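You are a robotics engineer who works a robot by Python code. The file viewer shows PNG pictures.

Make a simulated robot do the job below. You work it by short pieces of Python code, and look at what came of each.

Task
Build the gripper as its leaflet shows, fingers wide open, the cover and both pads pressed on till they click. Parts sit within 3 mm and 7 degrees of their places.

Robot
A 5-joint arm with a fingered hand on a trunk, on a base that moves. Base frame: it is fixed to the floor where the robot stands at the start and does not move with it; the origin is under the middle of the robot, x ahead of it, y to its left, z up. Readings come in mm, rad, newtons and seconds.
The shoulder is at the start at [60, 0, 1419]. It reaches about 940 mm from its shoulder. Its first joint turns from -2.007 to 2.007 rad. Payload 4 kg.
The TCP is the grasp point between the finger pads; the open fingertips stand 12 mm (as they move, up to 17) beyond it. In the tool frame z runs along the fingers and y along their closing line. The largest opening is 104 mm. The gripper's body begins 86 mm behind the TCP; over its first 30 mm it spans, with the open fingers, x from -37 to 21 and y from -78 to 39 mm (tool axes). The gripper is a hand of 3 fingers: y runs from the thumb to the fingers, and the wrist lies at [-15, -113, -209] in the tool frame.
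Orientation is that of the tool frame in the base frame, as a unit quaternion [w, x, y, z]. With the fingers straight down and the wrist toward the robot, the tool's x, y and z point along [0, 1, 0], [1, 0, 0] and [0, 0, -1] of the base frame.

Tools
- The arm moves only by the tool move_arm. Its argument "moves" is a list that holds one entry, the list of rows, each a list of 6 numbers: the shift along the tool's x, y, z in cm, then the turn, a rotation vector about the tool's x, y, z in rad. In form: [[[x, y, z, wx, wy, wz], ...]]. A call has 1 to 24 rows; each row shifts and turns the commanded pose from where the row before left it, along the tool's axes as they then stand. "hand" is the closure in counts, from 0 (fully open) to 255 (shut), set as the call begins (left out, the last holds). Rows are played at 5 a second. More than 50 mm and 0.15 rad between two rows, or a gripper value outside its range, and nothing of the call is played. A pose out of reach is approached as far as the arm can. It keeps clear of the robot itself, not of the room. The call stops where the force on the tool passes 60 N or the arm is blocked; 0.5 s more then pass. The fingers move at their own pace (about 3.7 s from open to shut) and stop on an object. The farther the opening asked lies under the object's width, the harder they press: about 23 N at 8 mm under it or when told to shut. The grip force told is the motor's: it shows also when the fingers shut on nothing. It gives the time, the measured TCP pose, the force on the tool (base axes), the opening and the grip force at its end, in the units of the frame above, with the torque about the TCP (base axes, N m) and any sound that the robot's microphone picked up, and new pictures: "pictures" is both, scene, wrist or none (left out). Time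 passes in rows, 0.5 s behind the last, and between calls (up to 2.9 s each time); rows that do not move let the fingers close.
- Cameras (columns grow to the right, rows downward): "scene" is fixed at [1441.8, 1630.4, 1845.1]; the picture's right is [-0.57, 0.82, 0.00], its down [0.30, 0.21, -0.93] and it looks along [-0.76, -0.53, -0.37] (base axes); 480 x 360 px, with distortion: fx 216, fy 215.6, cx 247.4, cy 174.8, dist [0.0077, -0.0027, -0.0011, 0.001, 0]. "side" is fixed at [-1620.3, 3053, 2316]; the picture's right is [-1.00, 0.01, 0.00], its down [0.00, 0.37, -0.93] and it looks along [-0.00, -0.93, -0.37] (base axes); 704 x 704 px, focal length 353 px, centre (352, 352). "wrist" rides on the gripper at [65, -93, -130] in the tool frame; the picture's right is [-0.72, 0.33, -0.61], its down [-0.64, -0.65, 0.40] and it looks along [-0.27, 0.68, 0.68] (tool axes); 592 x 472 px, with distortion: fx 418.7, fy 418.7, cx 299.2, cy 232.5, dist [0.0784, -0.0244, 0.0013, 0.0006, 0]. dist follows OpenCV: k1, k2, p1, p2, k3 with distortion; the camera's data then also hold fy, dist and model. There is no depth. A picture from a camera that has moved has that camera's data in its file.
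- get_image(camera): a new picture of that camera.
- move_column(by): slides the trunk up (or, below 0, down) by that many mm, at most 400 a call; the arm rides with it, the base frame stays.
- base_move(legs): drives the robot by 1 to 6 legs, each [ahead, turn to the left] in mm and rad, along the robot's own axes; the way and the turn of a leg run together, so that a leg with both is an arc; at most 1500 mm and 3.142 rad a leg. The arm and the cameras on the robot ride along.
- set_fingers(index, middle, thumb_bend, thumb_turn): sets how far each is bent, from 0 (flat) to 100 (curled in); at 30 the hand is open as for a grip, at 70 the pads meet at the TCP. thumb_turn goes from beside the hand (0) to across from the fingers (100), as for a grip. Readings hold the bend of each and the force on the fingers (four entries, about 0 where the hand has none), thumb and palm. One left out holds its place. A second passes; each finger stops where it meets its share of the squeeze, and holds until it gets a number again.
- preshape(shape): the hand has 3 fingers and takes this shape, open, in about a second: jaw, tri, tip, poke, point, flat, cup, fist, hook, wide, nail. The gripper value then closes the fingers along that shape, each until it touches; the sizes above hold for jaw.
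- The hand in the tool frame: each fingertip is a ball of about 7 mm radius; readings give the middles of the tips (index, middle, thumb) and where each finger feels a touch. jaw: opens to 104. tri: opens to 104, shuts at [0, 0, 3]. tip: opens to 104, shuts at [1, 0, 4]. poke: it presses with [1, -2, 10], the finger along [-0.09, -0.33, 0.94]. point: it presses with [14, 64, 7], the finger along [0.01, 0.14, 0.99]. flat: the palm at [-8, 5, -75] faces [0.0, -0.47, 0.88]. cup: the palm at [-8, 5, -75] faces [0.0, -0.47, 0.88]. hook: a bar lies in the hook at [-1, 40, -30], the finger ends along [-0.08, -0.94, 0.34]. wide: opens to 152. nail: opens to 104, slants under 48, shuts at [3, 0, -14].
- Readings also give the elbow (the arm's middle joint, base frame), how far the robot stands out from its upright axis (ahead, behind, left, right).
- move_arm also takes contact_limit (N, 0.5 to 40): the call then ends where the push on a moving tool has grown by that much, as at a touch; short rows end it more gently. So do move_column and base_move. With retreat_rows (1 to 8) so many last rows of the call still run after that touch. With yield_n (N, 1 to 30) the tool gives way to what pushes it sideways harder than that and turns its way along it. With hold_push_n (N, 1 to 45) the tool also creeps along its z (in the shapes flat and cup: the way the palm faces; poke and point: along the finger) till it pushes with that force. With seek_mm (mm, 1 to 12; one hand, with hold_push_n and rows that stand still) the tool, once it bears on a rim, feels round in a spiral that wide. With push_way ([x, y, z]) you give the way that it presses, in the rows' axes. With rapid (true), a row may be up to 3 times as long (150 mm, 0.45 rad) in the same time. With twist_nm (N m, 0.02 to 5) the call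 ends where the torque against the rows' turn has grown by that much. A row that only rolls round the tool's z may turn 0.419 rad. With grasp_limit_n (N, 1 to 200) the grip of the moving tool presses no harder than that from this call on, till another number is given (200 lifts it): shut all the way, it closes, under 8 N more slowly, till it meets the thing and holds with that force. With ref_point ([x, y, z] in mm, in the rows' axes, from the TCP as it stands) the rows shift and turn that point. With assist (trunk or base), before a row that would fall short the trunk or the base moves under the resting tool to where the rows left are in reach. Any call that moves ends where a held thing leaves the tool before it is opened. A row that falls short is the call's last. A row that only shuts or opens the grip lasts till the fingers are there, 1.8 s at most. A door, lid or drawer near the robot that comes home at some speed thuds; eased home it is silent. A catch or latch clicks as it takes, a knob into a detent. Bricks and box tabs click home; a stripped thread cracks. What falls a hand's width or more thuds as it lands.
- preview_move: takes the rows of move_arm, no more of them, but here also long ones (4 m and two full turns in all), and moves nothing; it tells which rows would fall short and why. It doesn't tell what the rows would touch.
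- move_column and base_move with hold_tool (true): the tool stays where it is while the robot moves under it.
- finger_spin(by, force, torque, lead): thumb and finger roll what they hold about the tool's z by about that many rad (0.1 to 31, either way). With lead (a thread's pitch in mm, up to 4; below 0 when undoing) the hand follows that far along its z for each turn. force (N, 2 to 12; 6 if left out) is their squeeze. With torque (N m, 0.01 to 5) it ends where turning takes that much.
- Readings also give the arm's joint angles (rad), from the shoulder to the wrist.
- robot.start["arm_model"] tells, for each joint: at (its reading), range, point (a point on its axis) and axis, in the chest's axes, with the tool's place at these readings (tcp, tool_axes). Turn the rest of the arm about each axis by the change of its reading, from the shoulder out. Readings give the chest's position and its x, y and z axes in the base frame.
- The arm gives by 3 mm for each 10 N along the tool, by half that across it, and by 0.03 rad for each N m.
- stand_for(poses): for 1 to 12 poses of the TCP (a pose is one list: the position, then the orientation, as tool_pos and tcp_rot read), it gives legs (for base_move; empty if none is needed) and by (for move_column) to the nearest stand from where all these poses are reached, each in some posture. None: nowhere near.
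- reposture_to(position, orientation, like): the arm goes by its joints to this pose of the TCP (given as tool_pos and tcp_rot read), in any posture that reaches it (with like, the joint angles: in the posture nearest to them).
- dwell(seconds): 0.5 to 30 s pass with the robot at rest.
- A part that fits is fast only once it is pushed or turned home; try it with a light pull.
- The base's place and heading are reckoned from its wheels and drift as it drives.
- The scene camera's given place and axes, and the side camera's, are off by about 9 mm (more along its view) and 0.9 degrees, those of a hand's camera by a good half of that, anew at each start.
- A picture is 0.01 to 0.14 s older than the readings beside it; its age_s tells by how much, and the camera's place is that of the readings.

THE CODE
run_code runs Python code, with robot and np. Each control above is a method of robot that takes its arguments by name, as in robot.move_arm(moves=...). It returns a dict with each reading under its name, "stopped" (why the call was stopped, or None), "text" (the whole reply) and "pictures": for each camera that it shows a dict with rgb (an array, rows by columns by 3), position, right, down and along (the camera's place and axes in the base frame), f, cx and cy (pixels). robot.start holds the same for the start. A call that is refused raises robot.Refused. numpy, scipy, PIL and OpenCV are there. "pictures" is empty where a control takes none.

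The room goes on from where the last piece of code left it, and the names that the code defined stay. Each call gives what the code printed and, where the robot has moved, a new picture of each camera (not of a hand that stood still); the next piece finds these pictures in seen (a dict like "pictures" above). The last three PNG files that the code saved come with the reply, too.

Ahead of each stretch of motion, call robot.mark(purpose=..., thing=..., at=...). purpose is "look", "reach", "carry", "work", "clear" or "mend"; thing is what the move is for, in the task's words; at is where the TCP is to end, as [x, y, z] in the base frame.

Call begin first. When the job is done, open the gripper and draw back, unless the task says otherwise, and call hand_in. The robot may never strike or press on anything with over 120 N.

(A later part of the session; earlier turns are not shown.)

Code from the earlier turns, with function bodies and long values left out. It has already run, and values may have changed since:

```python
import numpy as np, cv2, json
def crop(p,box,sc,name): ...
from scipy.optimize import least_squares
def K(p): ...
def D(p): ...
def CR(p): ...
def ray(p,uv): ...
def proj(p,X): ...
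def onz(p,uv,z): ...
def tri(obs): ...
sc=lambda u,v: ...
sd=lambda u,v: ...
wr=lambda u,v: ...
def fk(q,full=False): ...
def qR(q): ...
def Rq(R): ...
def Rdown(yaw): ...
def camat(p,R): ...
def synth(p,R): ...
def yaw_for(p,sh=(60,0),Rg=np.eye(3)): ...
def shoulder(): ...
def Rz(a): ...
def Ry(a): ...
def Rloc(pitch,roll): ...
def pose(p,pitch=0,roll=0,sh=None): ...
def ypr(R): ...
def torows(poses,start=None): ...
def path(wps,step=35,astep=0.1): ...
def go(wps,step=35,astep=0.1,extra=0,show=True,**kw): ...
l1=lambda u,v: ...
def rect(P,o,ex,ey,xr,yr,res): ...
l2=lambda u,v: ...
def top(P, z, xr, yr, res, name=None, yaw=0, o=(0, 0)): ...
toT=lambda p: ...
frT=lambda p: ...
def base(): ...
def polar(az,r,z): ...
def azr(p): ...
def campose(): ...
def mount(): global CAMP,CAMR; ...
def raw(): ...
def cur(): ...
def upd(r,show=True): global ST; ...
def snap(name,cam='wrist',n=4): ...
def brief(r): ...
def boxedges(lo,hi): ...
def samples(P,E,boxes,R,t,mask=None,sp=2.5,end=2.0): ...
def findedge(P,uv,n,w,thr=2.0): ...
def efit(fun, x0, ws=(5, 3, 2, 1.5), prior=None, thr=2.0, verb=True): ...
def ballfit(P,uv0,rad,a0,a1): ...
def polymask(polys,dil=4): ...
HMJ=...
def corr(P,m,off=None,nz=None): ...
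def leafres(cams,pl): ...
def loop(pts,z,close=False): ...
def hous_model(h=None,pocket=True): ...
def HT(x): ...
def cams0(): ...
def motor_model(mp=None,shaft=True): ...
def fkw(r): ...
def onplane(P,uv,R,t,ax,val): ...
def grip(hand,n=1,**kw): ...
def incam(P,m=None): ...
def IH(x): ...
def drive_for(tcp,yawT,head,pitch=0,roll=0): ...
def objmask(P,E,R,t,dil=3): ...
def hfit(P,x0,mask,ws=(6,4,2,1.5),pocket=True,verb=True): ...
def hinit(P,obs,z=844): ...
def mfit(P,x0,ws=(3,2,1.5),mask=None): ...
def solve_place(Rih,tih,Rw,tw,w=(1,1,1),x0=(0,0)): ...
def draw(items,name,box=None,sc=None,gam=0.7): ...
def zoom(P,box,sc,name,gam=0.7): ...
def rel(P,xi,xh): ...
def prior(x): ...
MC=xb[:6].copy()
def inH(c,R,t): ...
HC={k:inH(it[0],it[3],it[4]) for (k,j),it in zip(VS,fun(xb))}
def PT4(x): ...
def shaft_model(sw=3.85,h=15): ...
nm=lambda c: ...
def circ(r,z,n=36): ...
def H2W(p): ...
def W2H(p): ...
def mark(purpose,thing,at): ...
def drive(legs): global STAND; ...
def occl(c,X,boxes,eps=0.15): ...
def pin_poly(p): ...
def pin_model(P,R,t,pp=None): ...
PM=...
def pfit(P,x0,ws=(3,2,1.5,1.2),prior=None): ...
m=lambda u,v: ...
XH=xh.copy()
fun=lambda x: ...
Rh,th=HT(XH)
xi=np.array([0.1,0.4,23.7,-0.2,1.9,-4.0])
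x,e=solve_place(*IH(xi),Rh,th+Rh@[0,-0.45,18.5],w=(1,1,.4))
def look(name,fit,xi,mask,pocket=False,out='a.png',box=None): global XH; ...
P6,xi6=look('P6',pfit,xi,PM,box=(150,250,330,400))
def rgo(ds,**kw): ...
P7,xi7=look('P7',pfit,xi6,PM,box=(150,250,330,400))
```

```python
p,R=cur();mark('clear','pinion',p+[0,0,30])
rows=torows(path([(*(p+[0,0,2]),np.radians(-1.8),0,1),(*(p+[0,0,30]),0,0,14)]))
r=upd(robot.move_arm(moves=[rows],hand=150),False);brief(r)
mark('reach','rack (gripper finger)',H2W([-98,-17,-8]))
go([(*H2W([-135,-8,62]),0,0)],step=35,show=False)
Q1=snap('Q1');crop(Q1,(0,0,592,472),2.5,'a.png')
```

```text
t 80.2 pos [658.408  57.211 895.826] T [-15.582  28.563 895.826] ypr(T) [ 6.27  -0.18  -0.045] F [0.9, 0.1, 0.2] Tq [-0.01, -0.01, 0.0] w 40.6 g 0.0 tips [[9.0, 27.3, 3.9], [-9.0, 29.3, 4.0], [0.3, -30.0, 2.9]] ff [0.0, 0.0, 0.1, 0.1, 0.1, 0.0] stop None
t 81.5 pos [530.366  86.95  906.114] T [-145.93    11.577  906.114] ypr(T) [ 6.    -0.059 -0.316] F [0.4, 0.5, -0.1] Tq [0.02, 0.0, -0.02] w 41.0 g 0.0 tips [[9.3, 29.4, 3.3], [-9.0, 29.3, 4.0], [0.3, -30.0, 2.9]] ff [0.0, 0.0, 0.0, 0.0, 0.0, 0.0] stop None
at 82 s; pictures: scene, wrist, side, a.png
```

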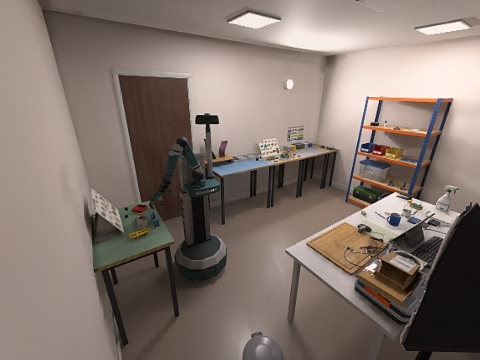

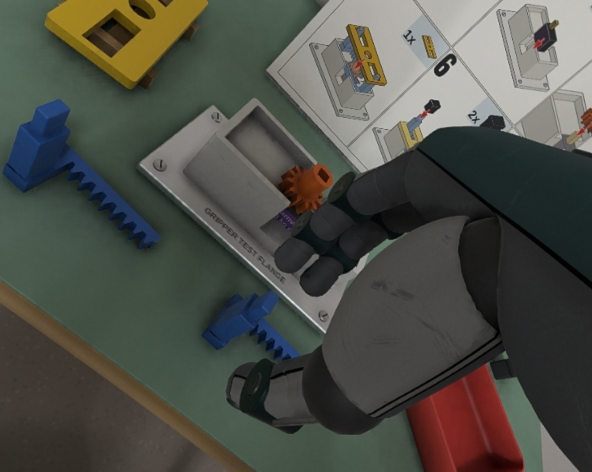

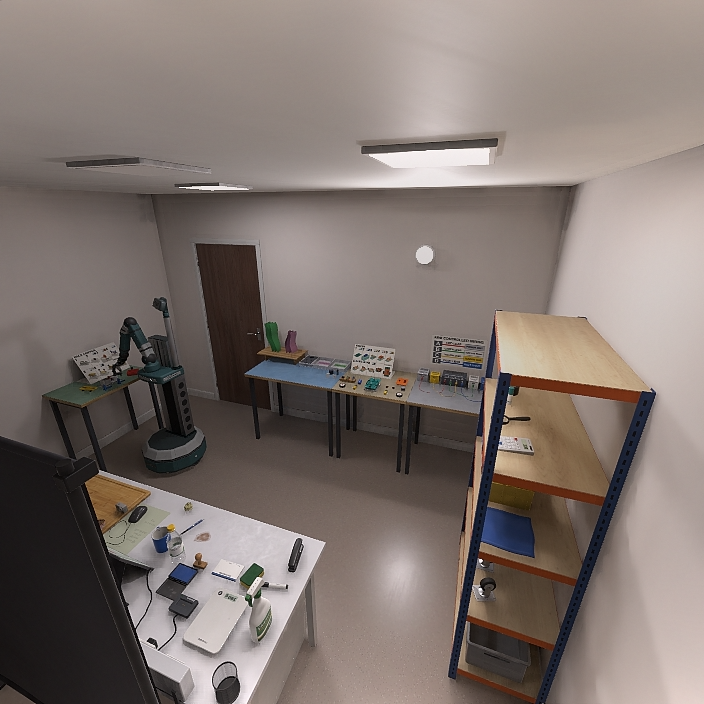

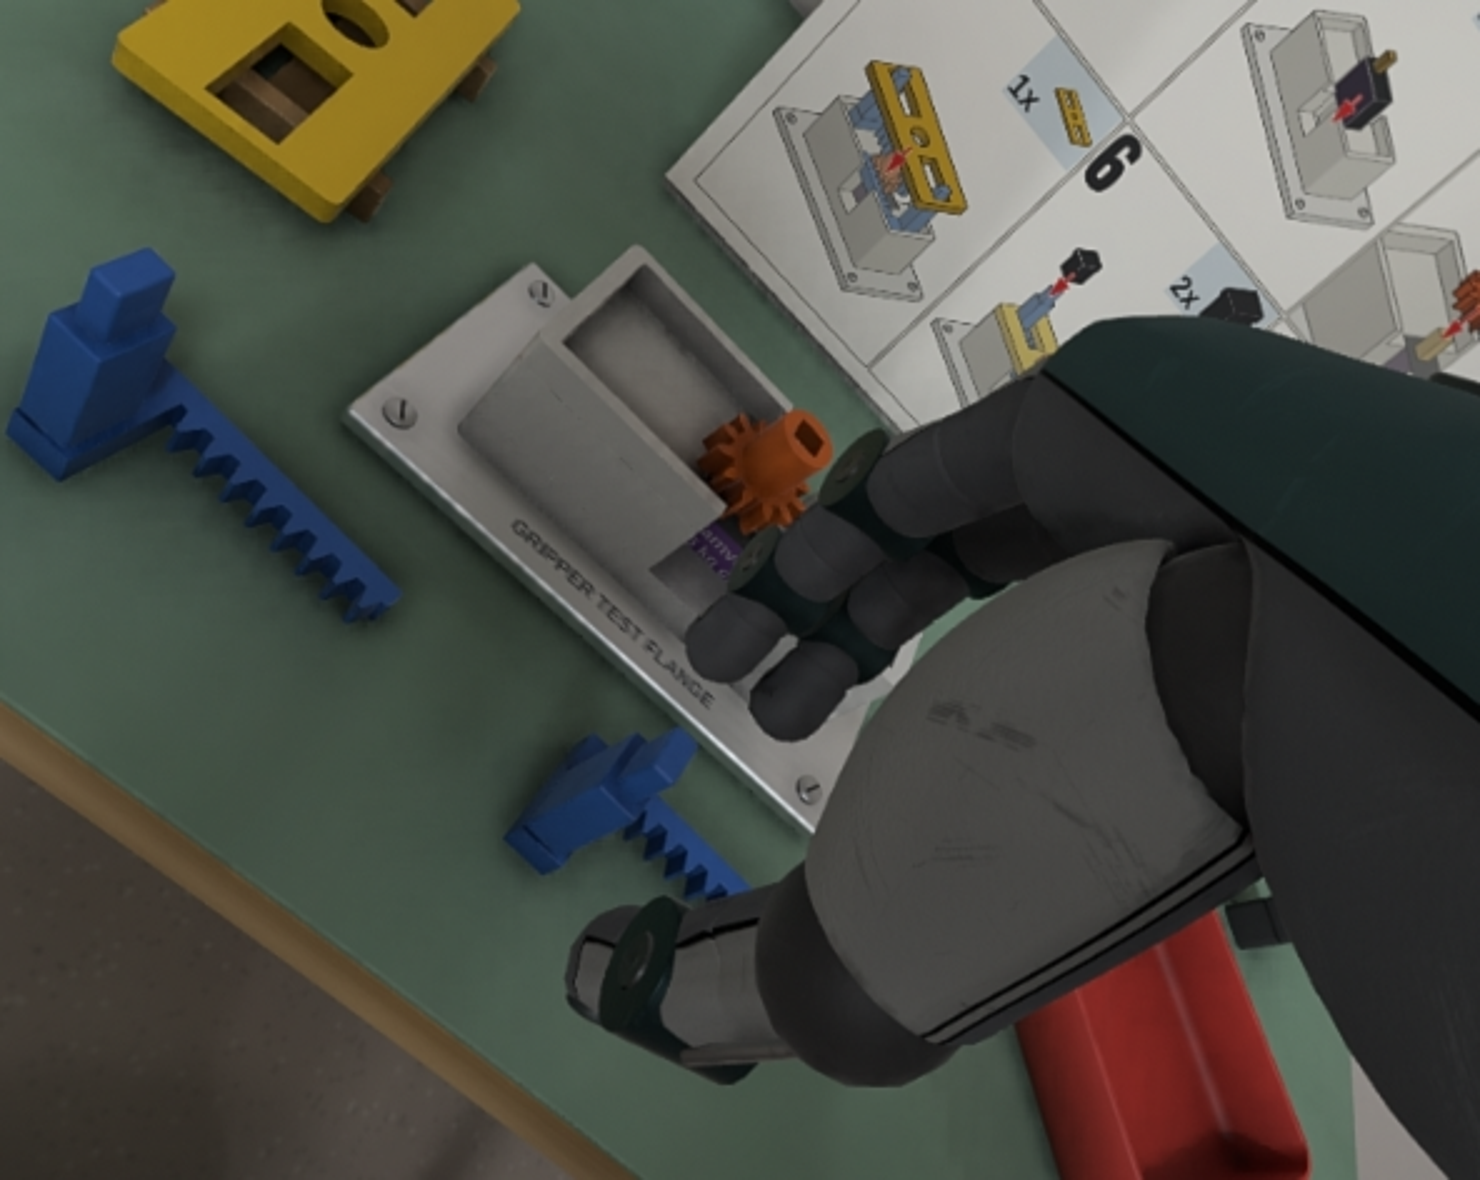

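```python
OM=polymask([HMJ,[[272,258],[300,212],[350,170],[420,150],[380,240],[315,299]],[[224,385],[240,360],[310,350],[320,440],[285,435],[230,405]]],3)
PINM=lambda c,R,t:objmask(c,pin_model(c,R,t)[0],R,t)
XH,it2=hfit(Q1,XH,OM|PINM(corr(Q1,MC),*HT(XH)),ws=(4,3,2,1.5),pocket=False);HC['Q1']=dict(inH(it2[0][0],*HT(XH)),mask=OM)
m=lambda u,v:(u/2.5-.3,v/2.5-.3);r_=lambda u,v:(u/9-.44,345+v/9-.44)
for n,a,b in[('peg fl',(530,137),(678,728)),('peg fr',(588,228),(698,745)),('post fl',(470,130),(638,732)),('post nl',(178,325),(603,783)),('bar fl',(590,92),(595,735)),('bot l',(20,455),(503,838)),('bot r',(140,637),(545,874))]:
    print(n,tri([(HC['L2'],r_(*a)),(HC['Q1'],m(*b))]))
for n,uv,z in[('A bot l',(8,433),-44.3),('A bot r',(58,481),-44.3),('A bar end',(402,597),-35)]: print(n,onz(HC['Q1'],m(*uv),z))
zoom(Q1,(0,90,170,260),8,'a.png')
```

```text
fit [-13.281  28.005 844.595   3.48 ] 
 sd [0.449 0.089 0.352 0.144] n 168 rms 0.122
peg fl (array([-92.612, -14.675,  14.452]), [0.2, 0.2])
peg fr (array([-93.187, -20.652,  15.226]), [0.0, 0.0])
post fl (array([-90.883, -11.705,   0.929]), [0.1, 0.1])
post nl (array([-107.109,  -11.274,    0.597]), [0.3, 0.3])
bar fl (array([-74.83 , -13.039, -34.389]), [0.6, 0.6])
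bot l (array([-108.268,  -10.764,  -44.297]), [0.1, 0.1])
bot r (array([-109.411,  -24.51 ,  -42.853]), [0.1, 0.1])
A bot l [-107.024  127.417  -44.3  ]
A bot r [-108.507  114.175  -44.3  ]
A bar end [-81.451  46.568 -35.   ]
at 82 s; pictures: a.png
```

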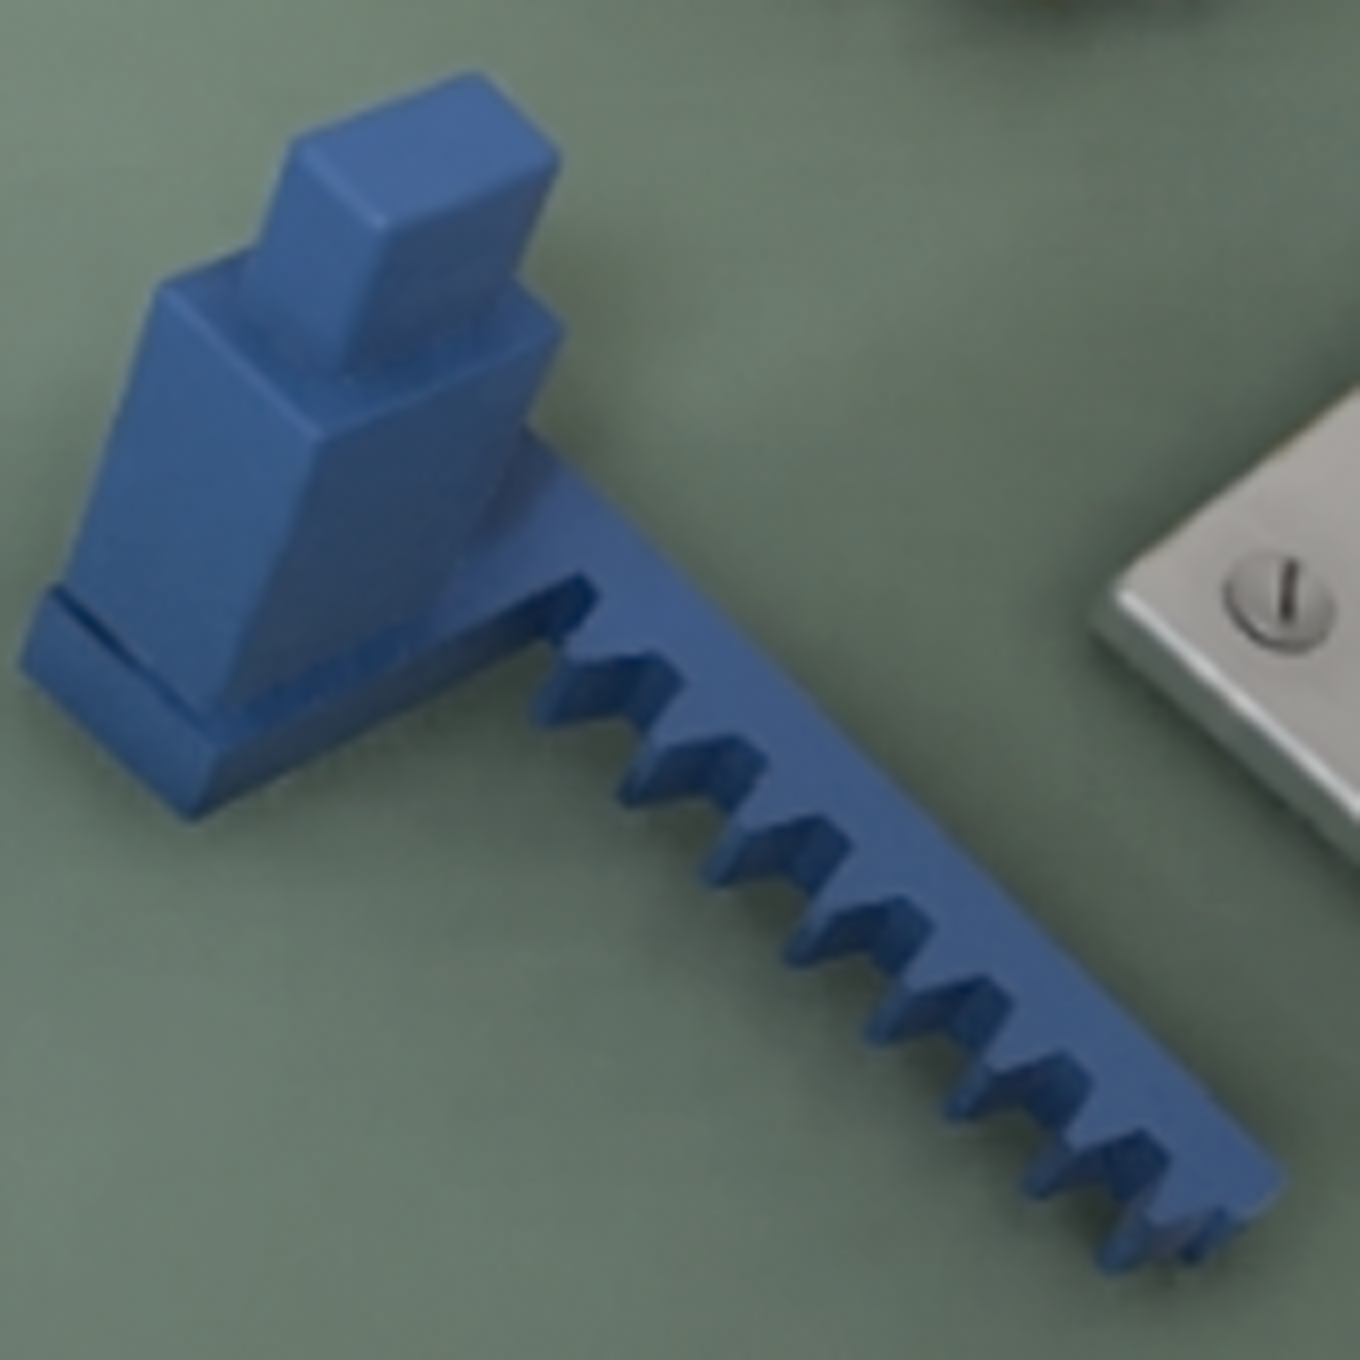

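```python
RP=dict(fx0=-10,xb=24,fw=7,hb=9.8,xr=18,xt=12.6,yl=-71,y0=-11.8,wr=2.7,wt=.6,px=8.5,py=6,hp=45,gx=6,gy=3.4,hg=59,pit=7.854);RK=list(RP)
def rack_poly(p):
    po=[(p['xb'],p['yl']),(p['xb'],p['fw']),(p['fx0'],p['fw']),(p['fx0'],-p['fw']),(p['xr'],-p['fw'])]
    for k in range(8):
        y=p['y0']-k*p['pit'];po+=[(p['xr'],y+p['wr']),(p['xt'],y+p['wt']),(p['xt'],y-p['wt']),(p['xr'],y-p['wr'])]
    return po+[(p['xr'],p['yl'])]
def rack_model(p=None):
    p=RP if p is None else p;po=rack_poly(p);E=[]
    for z in(0,p['hb']): E+=[e for i,e in enumerate(loop(po,z,True)) if i<4 or i%2==1]
    E+=[(np.r_[q,0],np.r_[q,p['hb']]) for q in po[:4]]
    b1=((-p['px'],-p['py'],p['hb']),(p['px'],p['py'],p['hp']));b2=((-p['gx'],-p['gy'],p['hp']),(p['gx'],p['gy'],p['hg']))
    E+=[e for e in boxedges(*b1) if max(e[0][2],e[1][2])>p['hb']+1]+[e for e in boxedges(*b2) if max(e[0][2],e[1][2])>p['hp']+1]
    return E,[b1,b2,(po,0,p['hb'])]
def fun(x):
    rm=rack_model(dict(zip(RK,x[7:])));a=PT4([x[1],x[2],x[0],x[3]]);b=PT4([x[4],x[5],x[0],x[6]])
    return [(HC['Q1'],*rm,*a),(HC['Q1'],*rm,*b),(HC['L2'],*rm,*b),(nm(HC['N1']),*rm,*a),(nm(HC['P5']),*rm,*b)]
x0=np.r_[-44.3,-97.8,119.7,-6.2,-99,-18,-3.9,[RP[k] for k in RK]]
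xr_=efit(fun,x0,ws=(2.5,2,1.5,1.2),prior=lambda x:np.r_[(x[7:]-x0[7:])/1.5]);print(dict(zip(RK,xr_[7:].round(2))));it=fun(xr_)
draw(it[:1],'a.png');draw(it[1:2],'b.png');draw(it[2:3],'c.png')
```

```text
fit [-44.08  -98.294 120.806  -5.151 -99.063 -17.111  -3.746  -9.837  24.011   7.959   9.813  18.102  12.612 -71.899 -12.722   2.396   0.564   8.471   5.907
  44.106   6.146   3.253  59.421   7.85 ] 
 sd [0.152 0.083 0.043 0.072 0.06  0.025 0.069 0.075 0.075 0.035 0.129 0.712 0.712 0.112 0.055 0.245 0.246 0.055 0.034 0.168 0.059 0.036 0.158 0.011] n 932 rms 0.182
{'fx0': np.float64(-9.84), 'xb': np.float64(24.01), 'fw': np.float64(7.96), 'hb': np.float64(9.81), 'xr': np.float64(18.1), 'xt': np.float64(12.61), 'yl': np.float64(-71.9), 'y0': np.float64(-12.72), 'wr': np.float64(2.4), 'wt': np.float64(0.56), 'px': np.float64(8.47), 'py': np.float64(5.91), 'hp': np.float64(44.11), 'gx': np.float64(6.15), 'gy': np.float64(3.25), 'hg': np.float64(59.42), 'pit': np.float64(7.85)}
a.png (0, 83, 175, 264) 7
b.png (183, 275, 308, 367) 10
c.png (0, 337, 148, 472) 8
at 82 s; pictures: a.png, b.png, c.png
```

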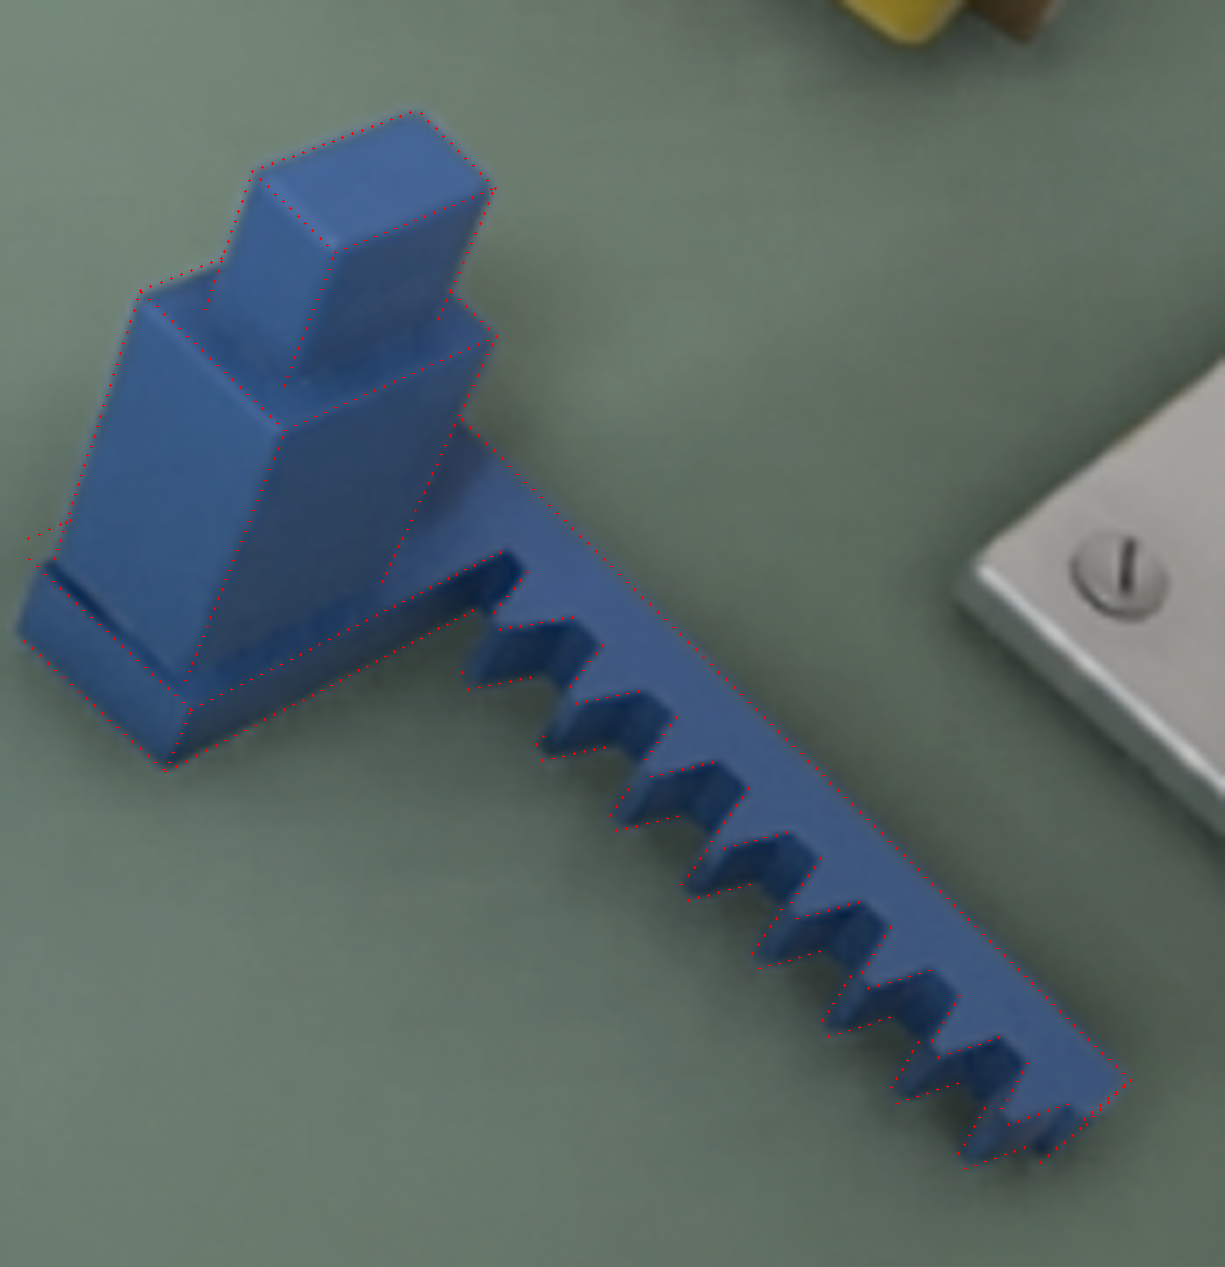

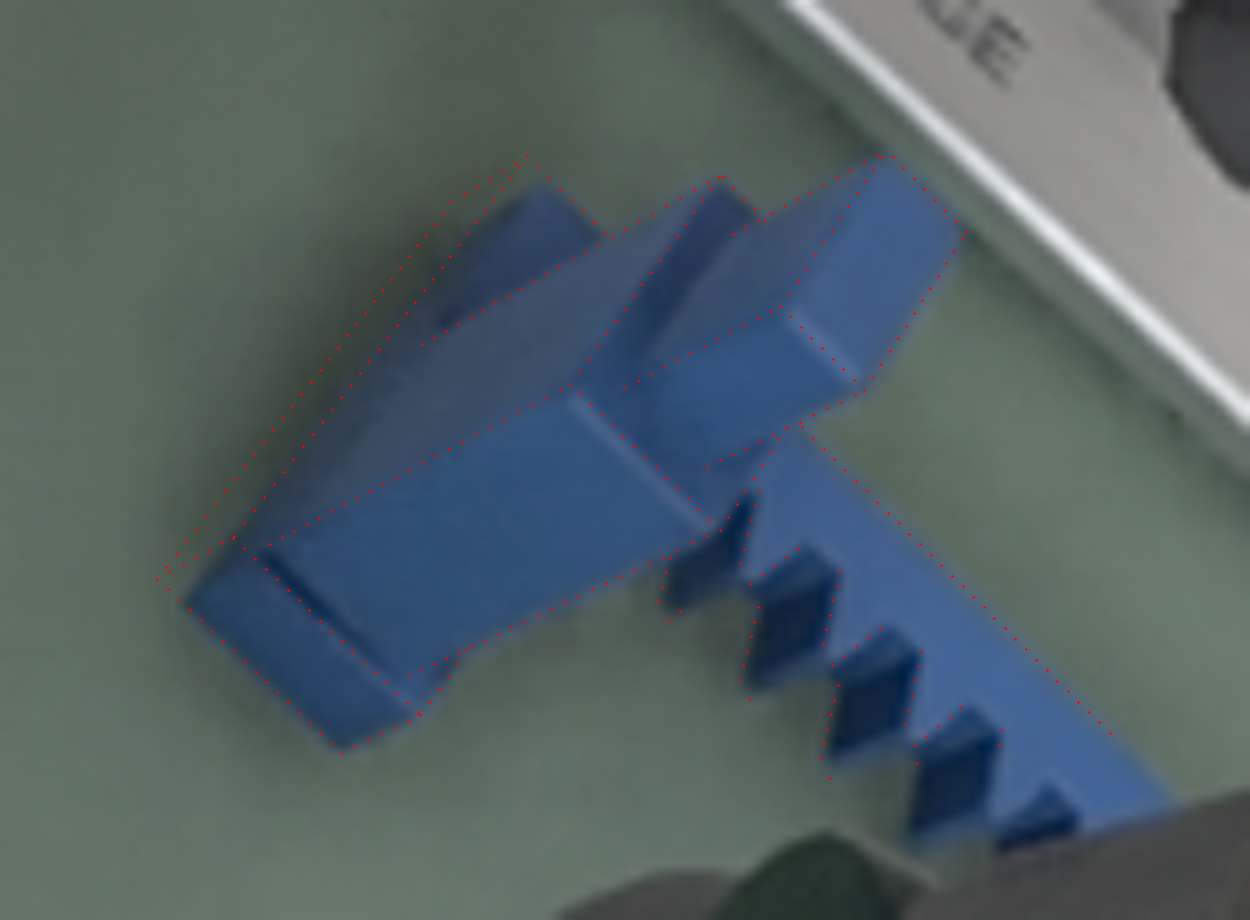

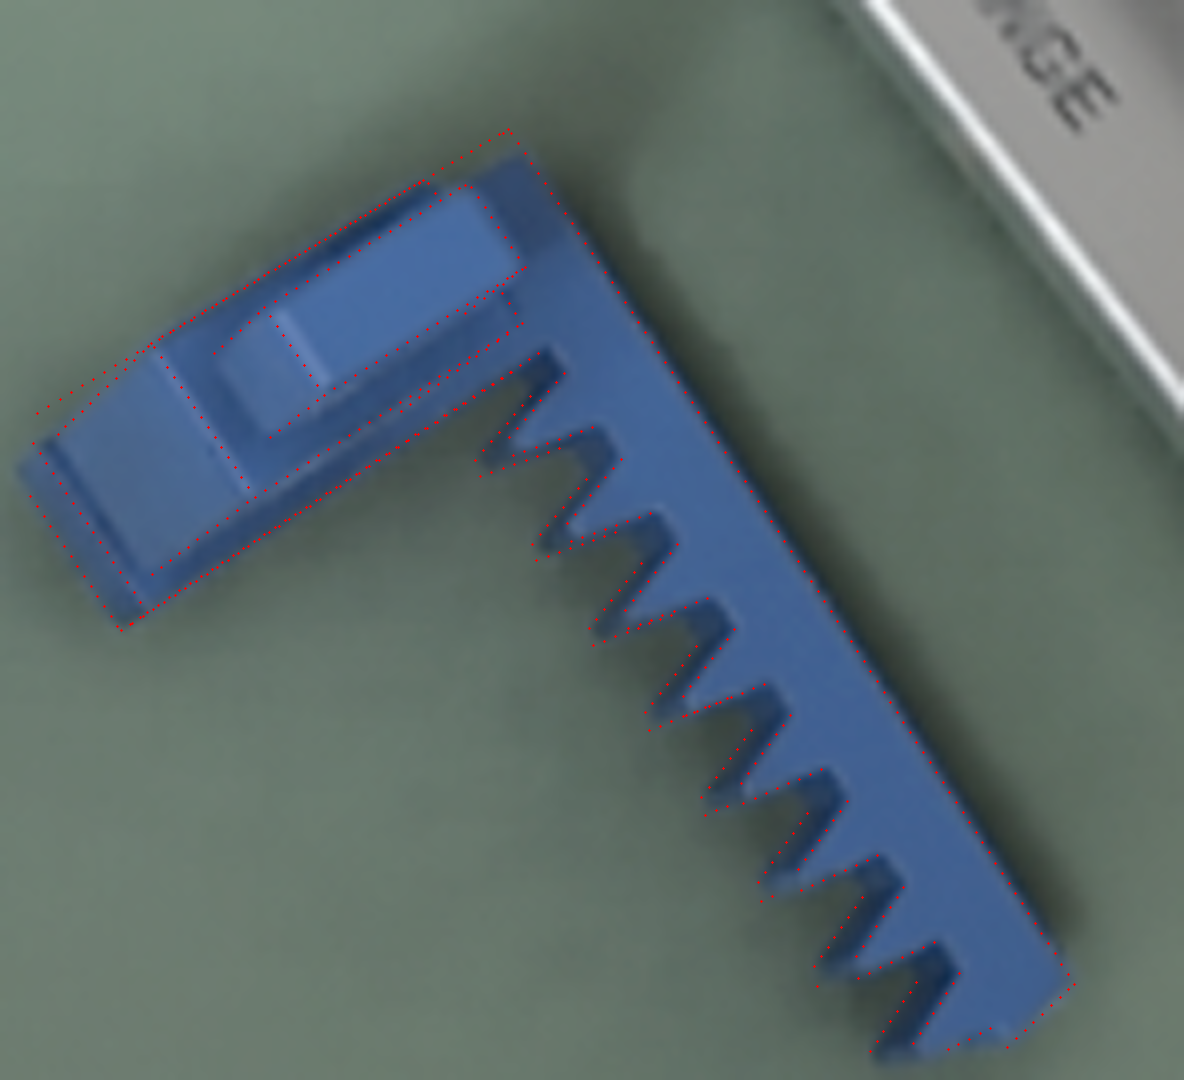

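```python
RP.update(dict(zip(RK,xr_[7:])));RP['fo']=6;RK=list(RP)
def rack_poly(p):
    po=[(p['xb'],p['yl']),(p['xb'],p['fo']),(p['fx0'],p['fo']),(p['fx0'],-p['fw']),(p['xr'],-p['fw'])]
    for k in range(8):
        y=p['y0']-k*p['pit'];po+=[(p['xr'],y+p['wr']),(p['xt'],y+p['wt']),(p['xt'],y-p['wt']),(p['xr'],y-p['wr'])]
    return po+[(p['xr'],p['yl'])]
x0=np.r_[xr_,6];xr_=efit(fun,x0,ws=(2,1.5,1.2),prior=lambda x:np.r_[(x[7:]-x0[7:])/1.5]);RP.update(dict(zip(RK,xr_[7:])))
RA=np.array([xr_[1],xr_[2],xr_[0],xr_[3]]);RB=np.array([xr_[4],xr_[5],xr_[0],xr_[6]])
g=H2W(RB[:3]+[-0.3,0,36])
go([(*(g+[0,0,45]),0,0,22),(*g,0,0,12)],show=False)
Q2=snap('Q2');c=corr(dict(Q2,mask=OM),MC)
fun=lambda x:[(c,*rack_model(),*HT(x))]
x2=efit(fun,np.r_[toT(H2W(RB[:3])),XH[3]+RB[3]],ws=(4,3,2,1.5));draw(fun(x2),'a.png',box=(180,230,380,420));print(Q2['tR'].T@(frT(x2[:3])-Q2['tp']))
```

```text
fit [-44.    -98.312 120.794  -5.143 -99.072 -17.109  -3.737  -9.853  24.008   7.958   9.763  18.101  12.61  -71.934 -12.731   2.399   0.567   8.476   5.899
  44.031   6.145   3.25   59.38    7.847   5.957] 
 sd [0.15  0.085 0.045 0.073 0.061 0.029 0.071 0.075 0.077 0.046 0.128 0.711 0.711 0.112 0.059 0.245 0.246 0.055 0.034 0.168 0.059 0.036 0.159 0.011 0.078] n 932 rms 0.181
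t 83.1 pos [560.328  69.817 839.235] T [-111.865    6.023  839.235] ypr(T) [4.835 0.276 0.173] F [0.3, -0.1, -1.0] Tq [-0.01, 0.0, 0.01] w 41.0 g 0.1 tips [[9.3, 29.4, 3.3], [-9.0, 29.3, 4.0], [0.3, -30.0, 2.9]] ff [0.0, 0.0, 0.0, 0.0, 0.1, 0.0] stop None
fit [-111.261    5.48   802.19    -0.509] 
 sd [0.225 0.134 0.353 0.173] n 192 rms 0.247
a.png (180, 230, 380, 420) 6
[-0.656  0.736 37.041]
at 83 s; pictures: scene, wrist, side, a.png
```

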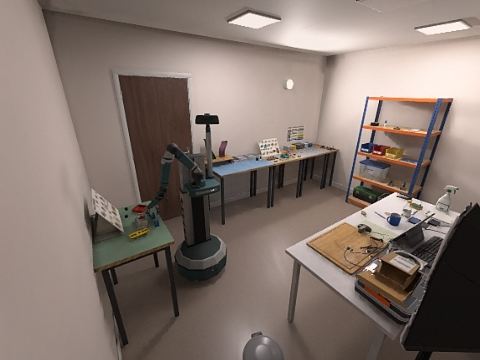

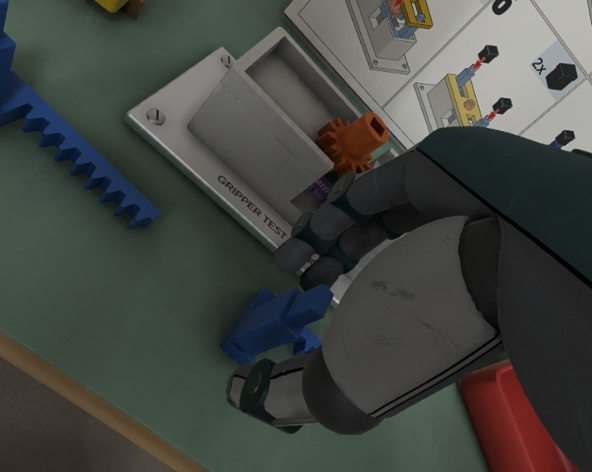

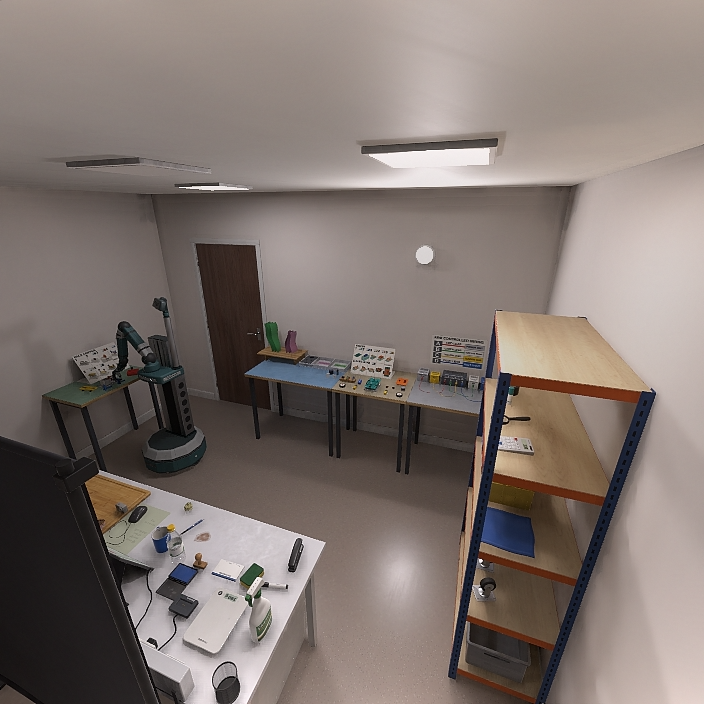

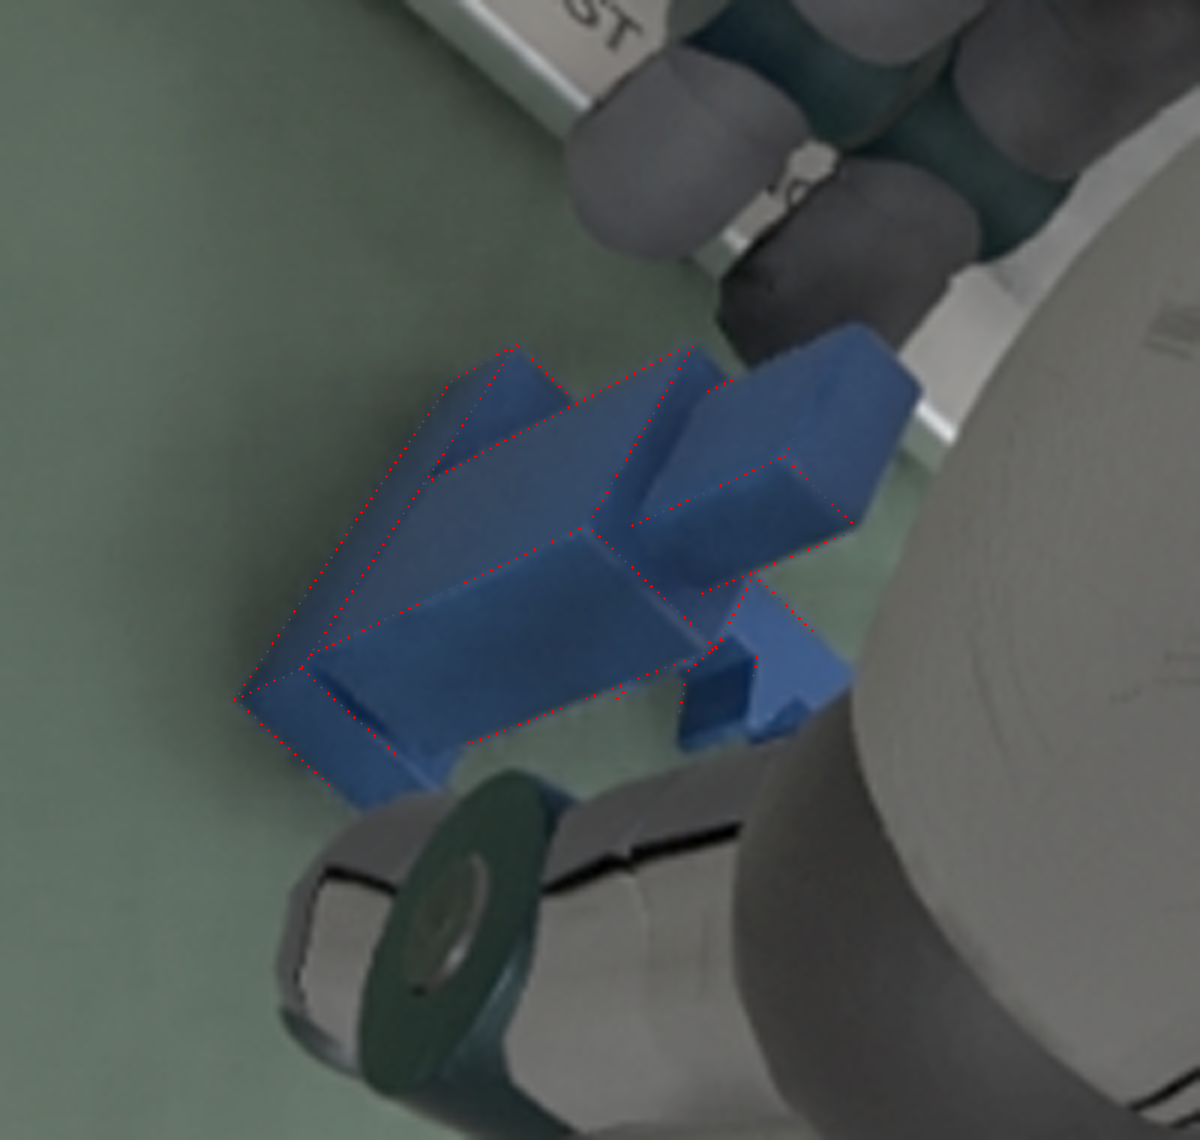

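```python
grip(255,3,grasp_limit_n=8)
Q3=snap('Q3');zoom(Q3,(200,250,350,380),8,'a.png')
mark('carry','rack (gripper finger)',H2W([0,55.7,37]))
rgo([(0,0,10,0,0,5),(0,0,30,0,0,12)])
Q4=snap('Q4');zoom(Q4,(200,250,350,380),8,'b.png')
```

```text
mean force: [0.04, -0.06, 0.28]
   touch: [[2.7, 8.1, 3.0], [-8.0, 8.7, 5.1], [0.2, -7.0, 3.7]]
t 85.3 pos [560.093  69.899 839.583] T [-112.114    6.017  839.583] ypr(T) [4.836 0.259 0.143] F [-0.3, -0.5, 1.1] Tq [0.0, -0.04, 0.01] w 8.7 g 8.3 tips [[7.9, 10.0, 2.8], [-9.5, 14.1, 5.4], [1.9, -11.6, 3.6]] ff [1.4, 8.1, 0.1, 0.0, 8.8, 0.0] stop None
   touch: [[3.3, 8.9, 2.3], [-7.0, 10.3, 5.7], [-1.1, -7.6, 2.8]]
t 86.6 pos [560.374  67.735 870.201] T [-111.093    4.089  870.201] ypr(T) [ 4.557  0.336 -0.065] F [0.1, 0.4, -1.1] Tq [0.04, 0.0, 0.01] w 8.6 g 7.7 tips [[7.9, 10.0, 2.8], [-8.1, 13.9, 4.4], [1.3, -11.9, 2.6]] ff [1.2, 8.1, 0.1, 0.0, 8.2, 0.1] stop None
at 87 s; pictures: scene, wrist, side, a.png, b.png
```

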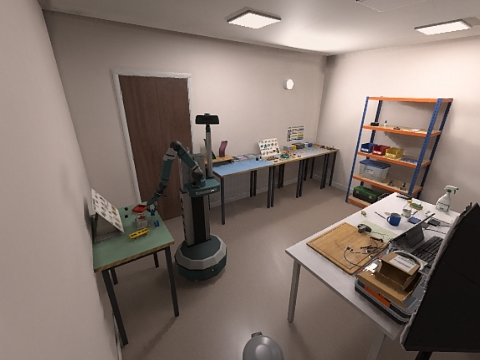

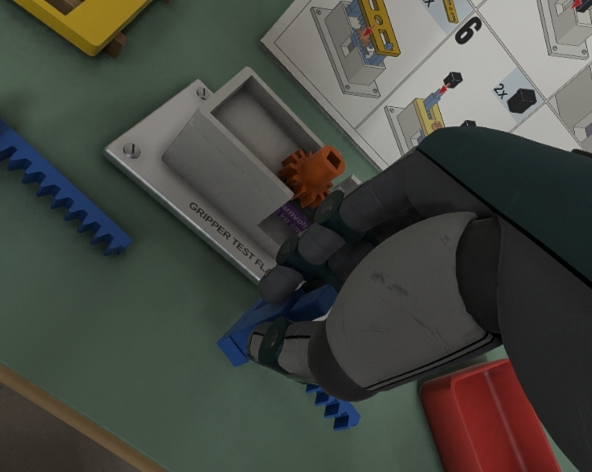

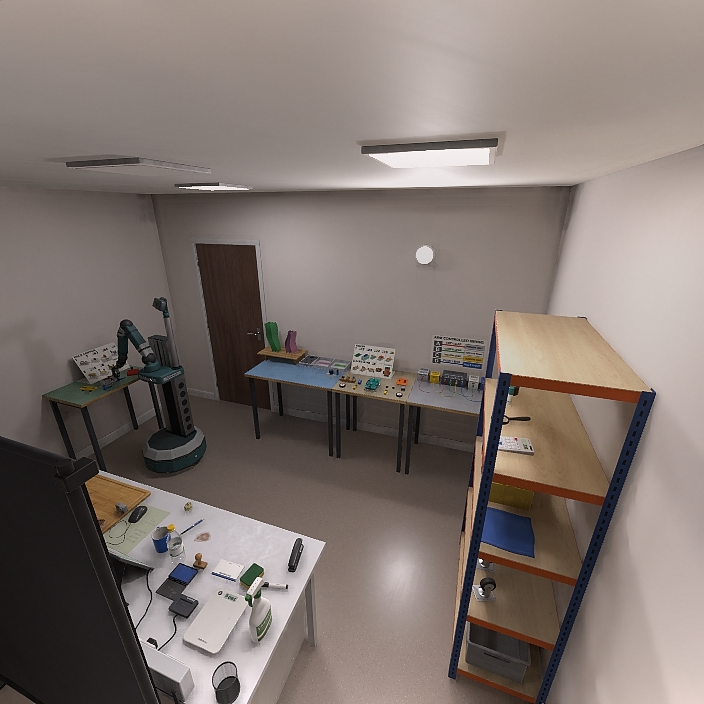

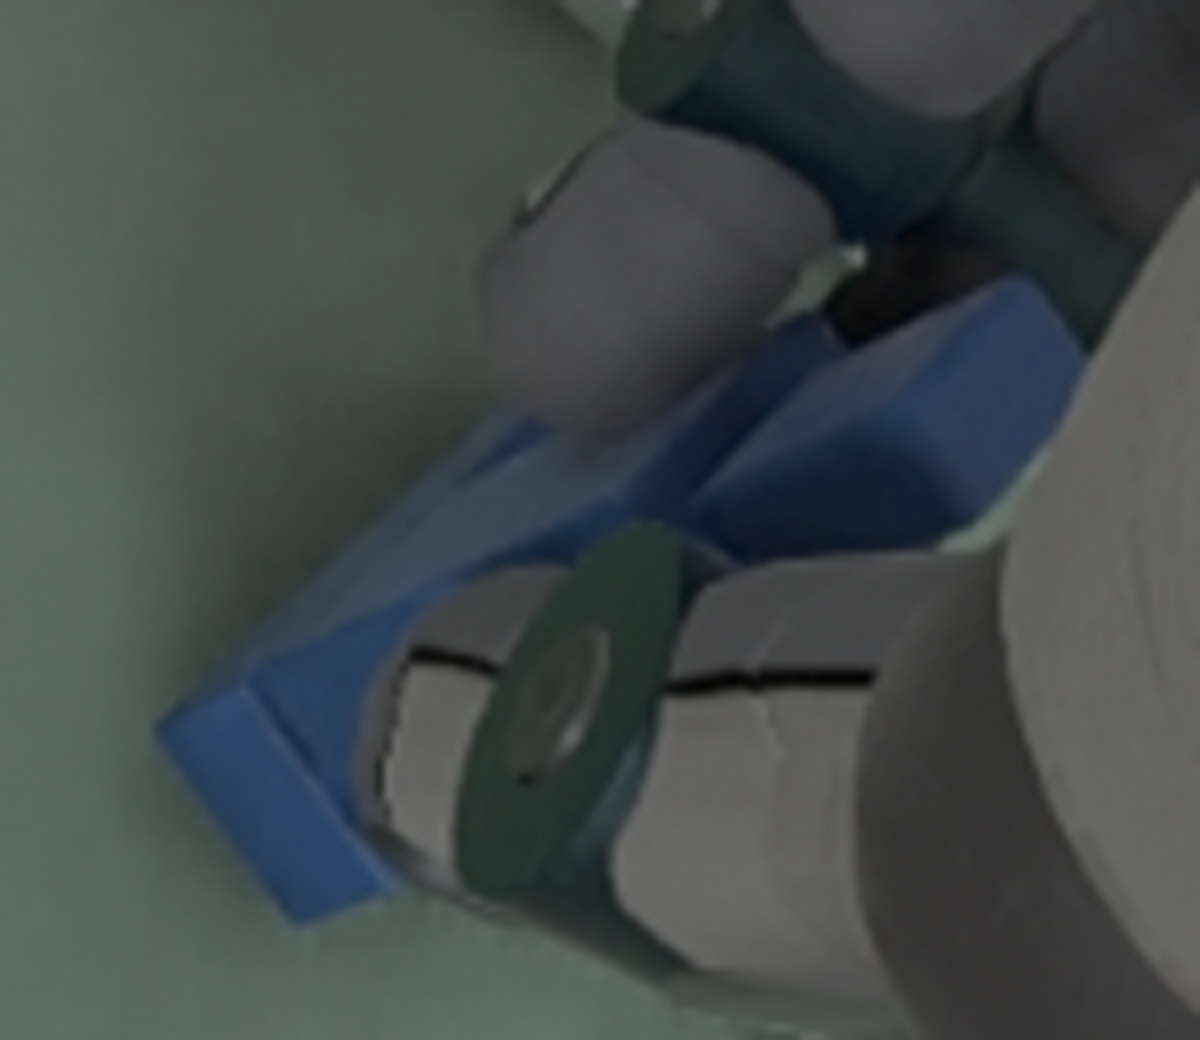

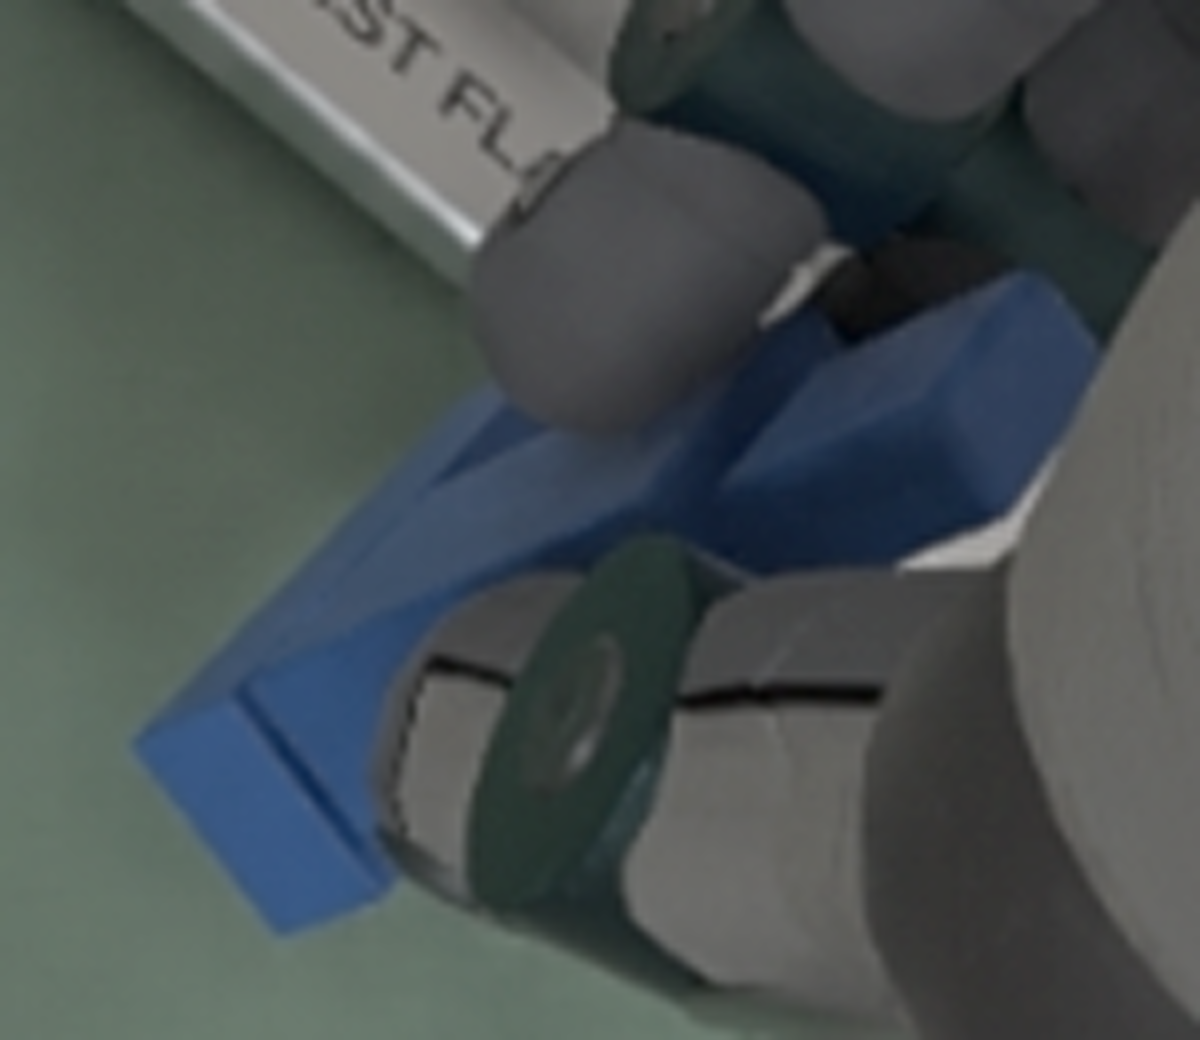

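```python
RMK=polymask([[[246,355],[247,338],[256,326],[272,321],[281,316],[294,321],[325,321],[328,310],[345,280],[380,240],[592,200],[592,472],[565,472],[520,410],[503,350],[385,393],[358,403],[335,399],[312,385],[285,378],[255,364]],[[259,285],[275,262],[335,190],[415,148],[438,126],[592,148],[592,250],[340,290],[329,281],[305,287],[285,303],[268,302]]],2)
def rfit(P,x0,ws=(3,2,1.5,1.2),prior=None):
    c=incam(dict(P,mask=RMK));rm=rack_model();fun=lambda x:[(c,*rm,*IH(x))]
    x=efit(fun,x0,ws=ws,prior=prior);it=fun(x);R,t=IH(x);p=RP
    mk=objmask(c,boxedges((p['fx0'],-p['fw'],0),(p['xb'],p['fo'],p['hb'])),R,t)|objmask(c,boxedges((p['xt'],p['yl'],0),(p['xb'],p['fo'],p['hb'])),R,t)|objmask(c,boxedges((-p['px'],-p['py'],0),(p['px'],p['py'],p['hg'])),R,t)
    return x,it,mk
def pnp(P,obs,x0):
    c=incam(P);r=least_squares(lambda x:np.concatenate([proj(c,IH(x)[0]@np.array(X)+IH(x)[1])[0]-uv for X,uv in obs]),x0);print('pnp',r.x,r.fun);return r.x
z=lambda u,v:(200+u/8-.44,250+v/8-.44)
xi=pnp(Q4,[((-9.85,6,0),z(130,745)),((-9.85,-8,0),z(285,940)),((-9.85,6,9.8),z(235,692)),((6.1,3.2,59.4),z(1028,268)),((-6.1,-3.2,59.4),z(1005,515)),((24,-72,9.8),(360,417))],[0,0,37,0,0,-20])
xi,it1,mk=rfit(Q4,xi);draw(it1,'a.png')
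```

```text
pnp [ -0.823   0.618  39.155   1.937   3.964 -15.537] [ 0.437 -0.22  -0.228 -0.054 -0.281  0.443  0.26  -0.021 -0.168 -0.105 -0.014 -0.036]
fit [  0.001  -0.133  37.734   1.894   3.513 -15.205] 
 sd [0.112 0.153 0.24  0.076 0.213 0.113] n 163 rms 0.183
a.png (200, 270, 375, 446) 7
at 87 s; pictures: a.png
```

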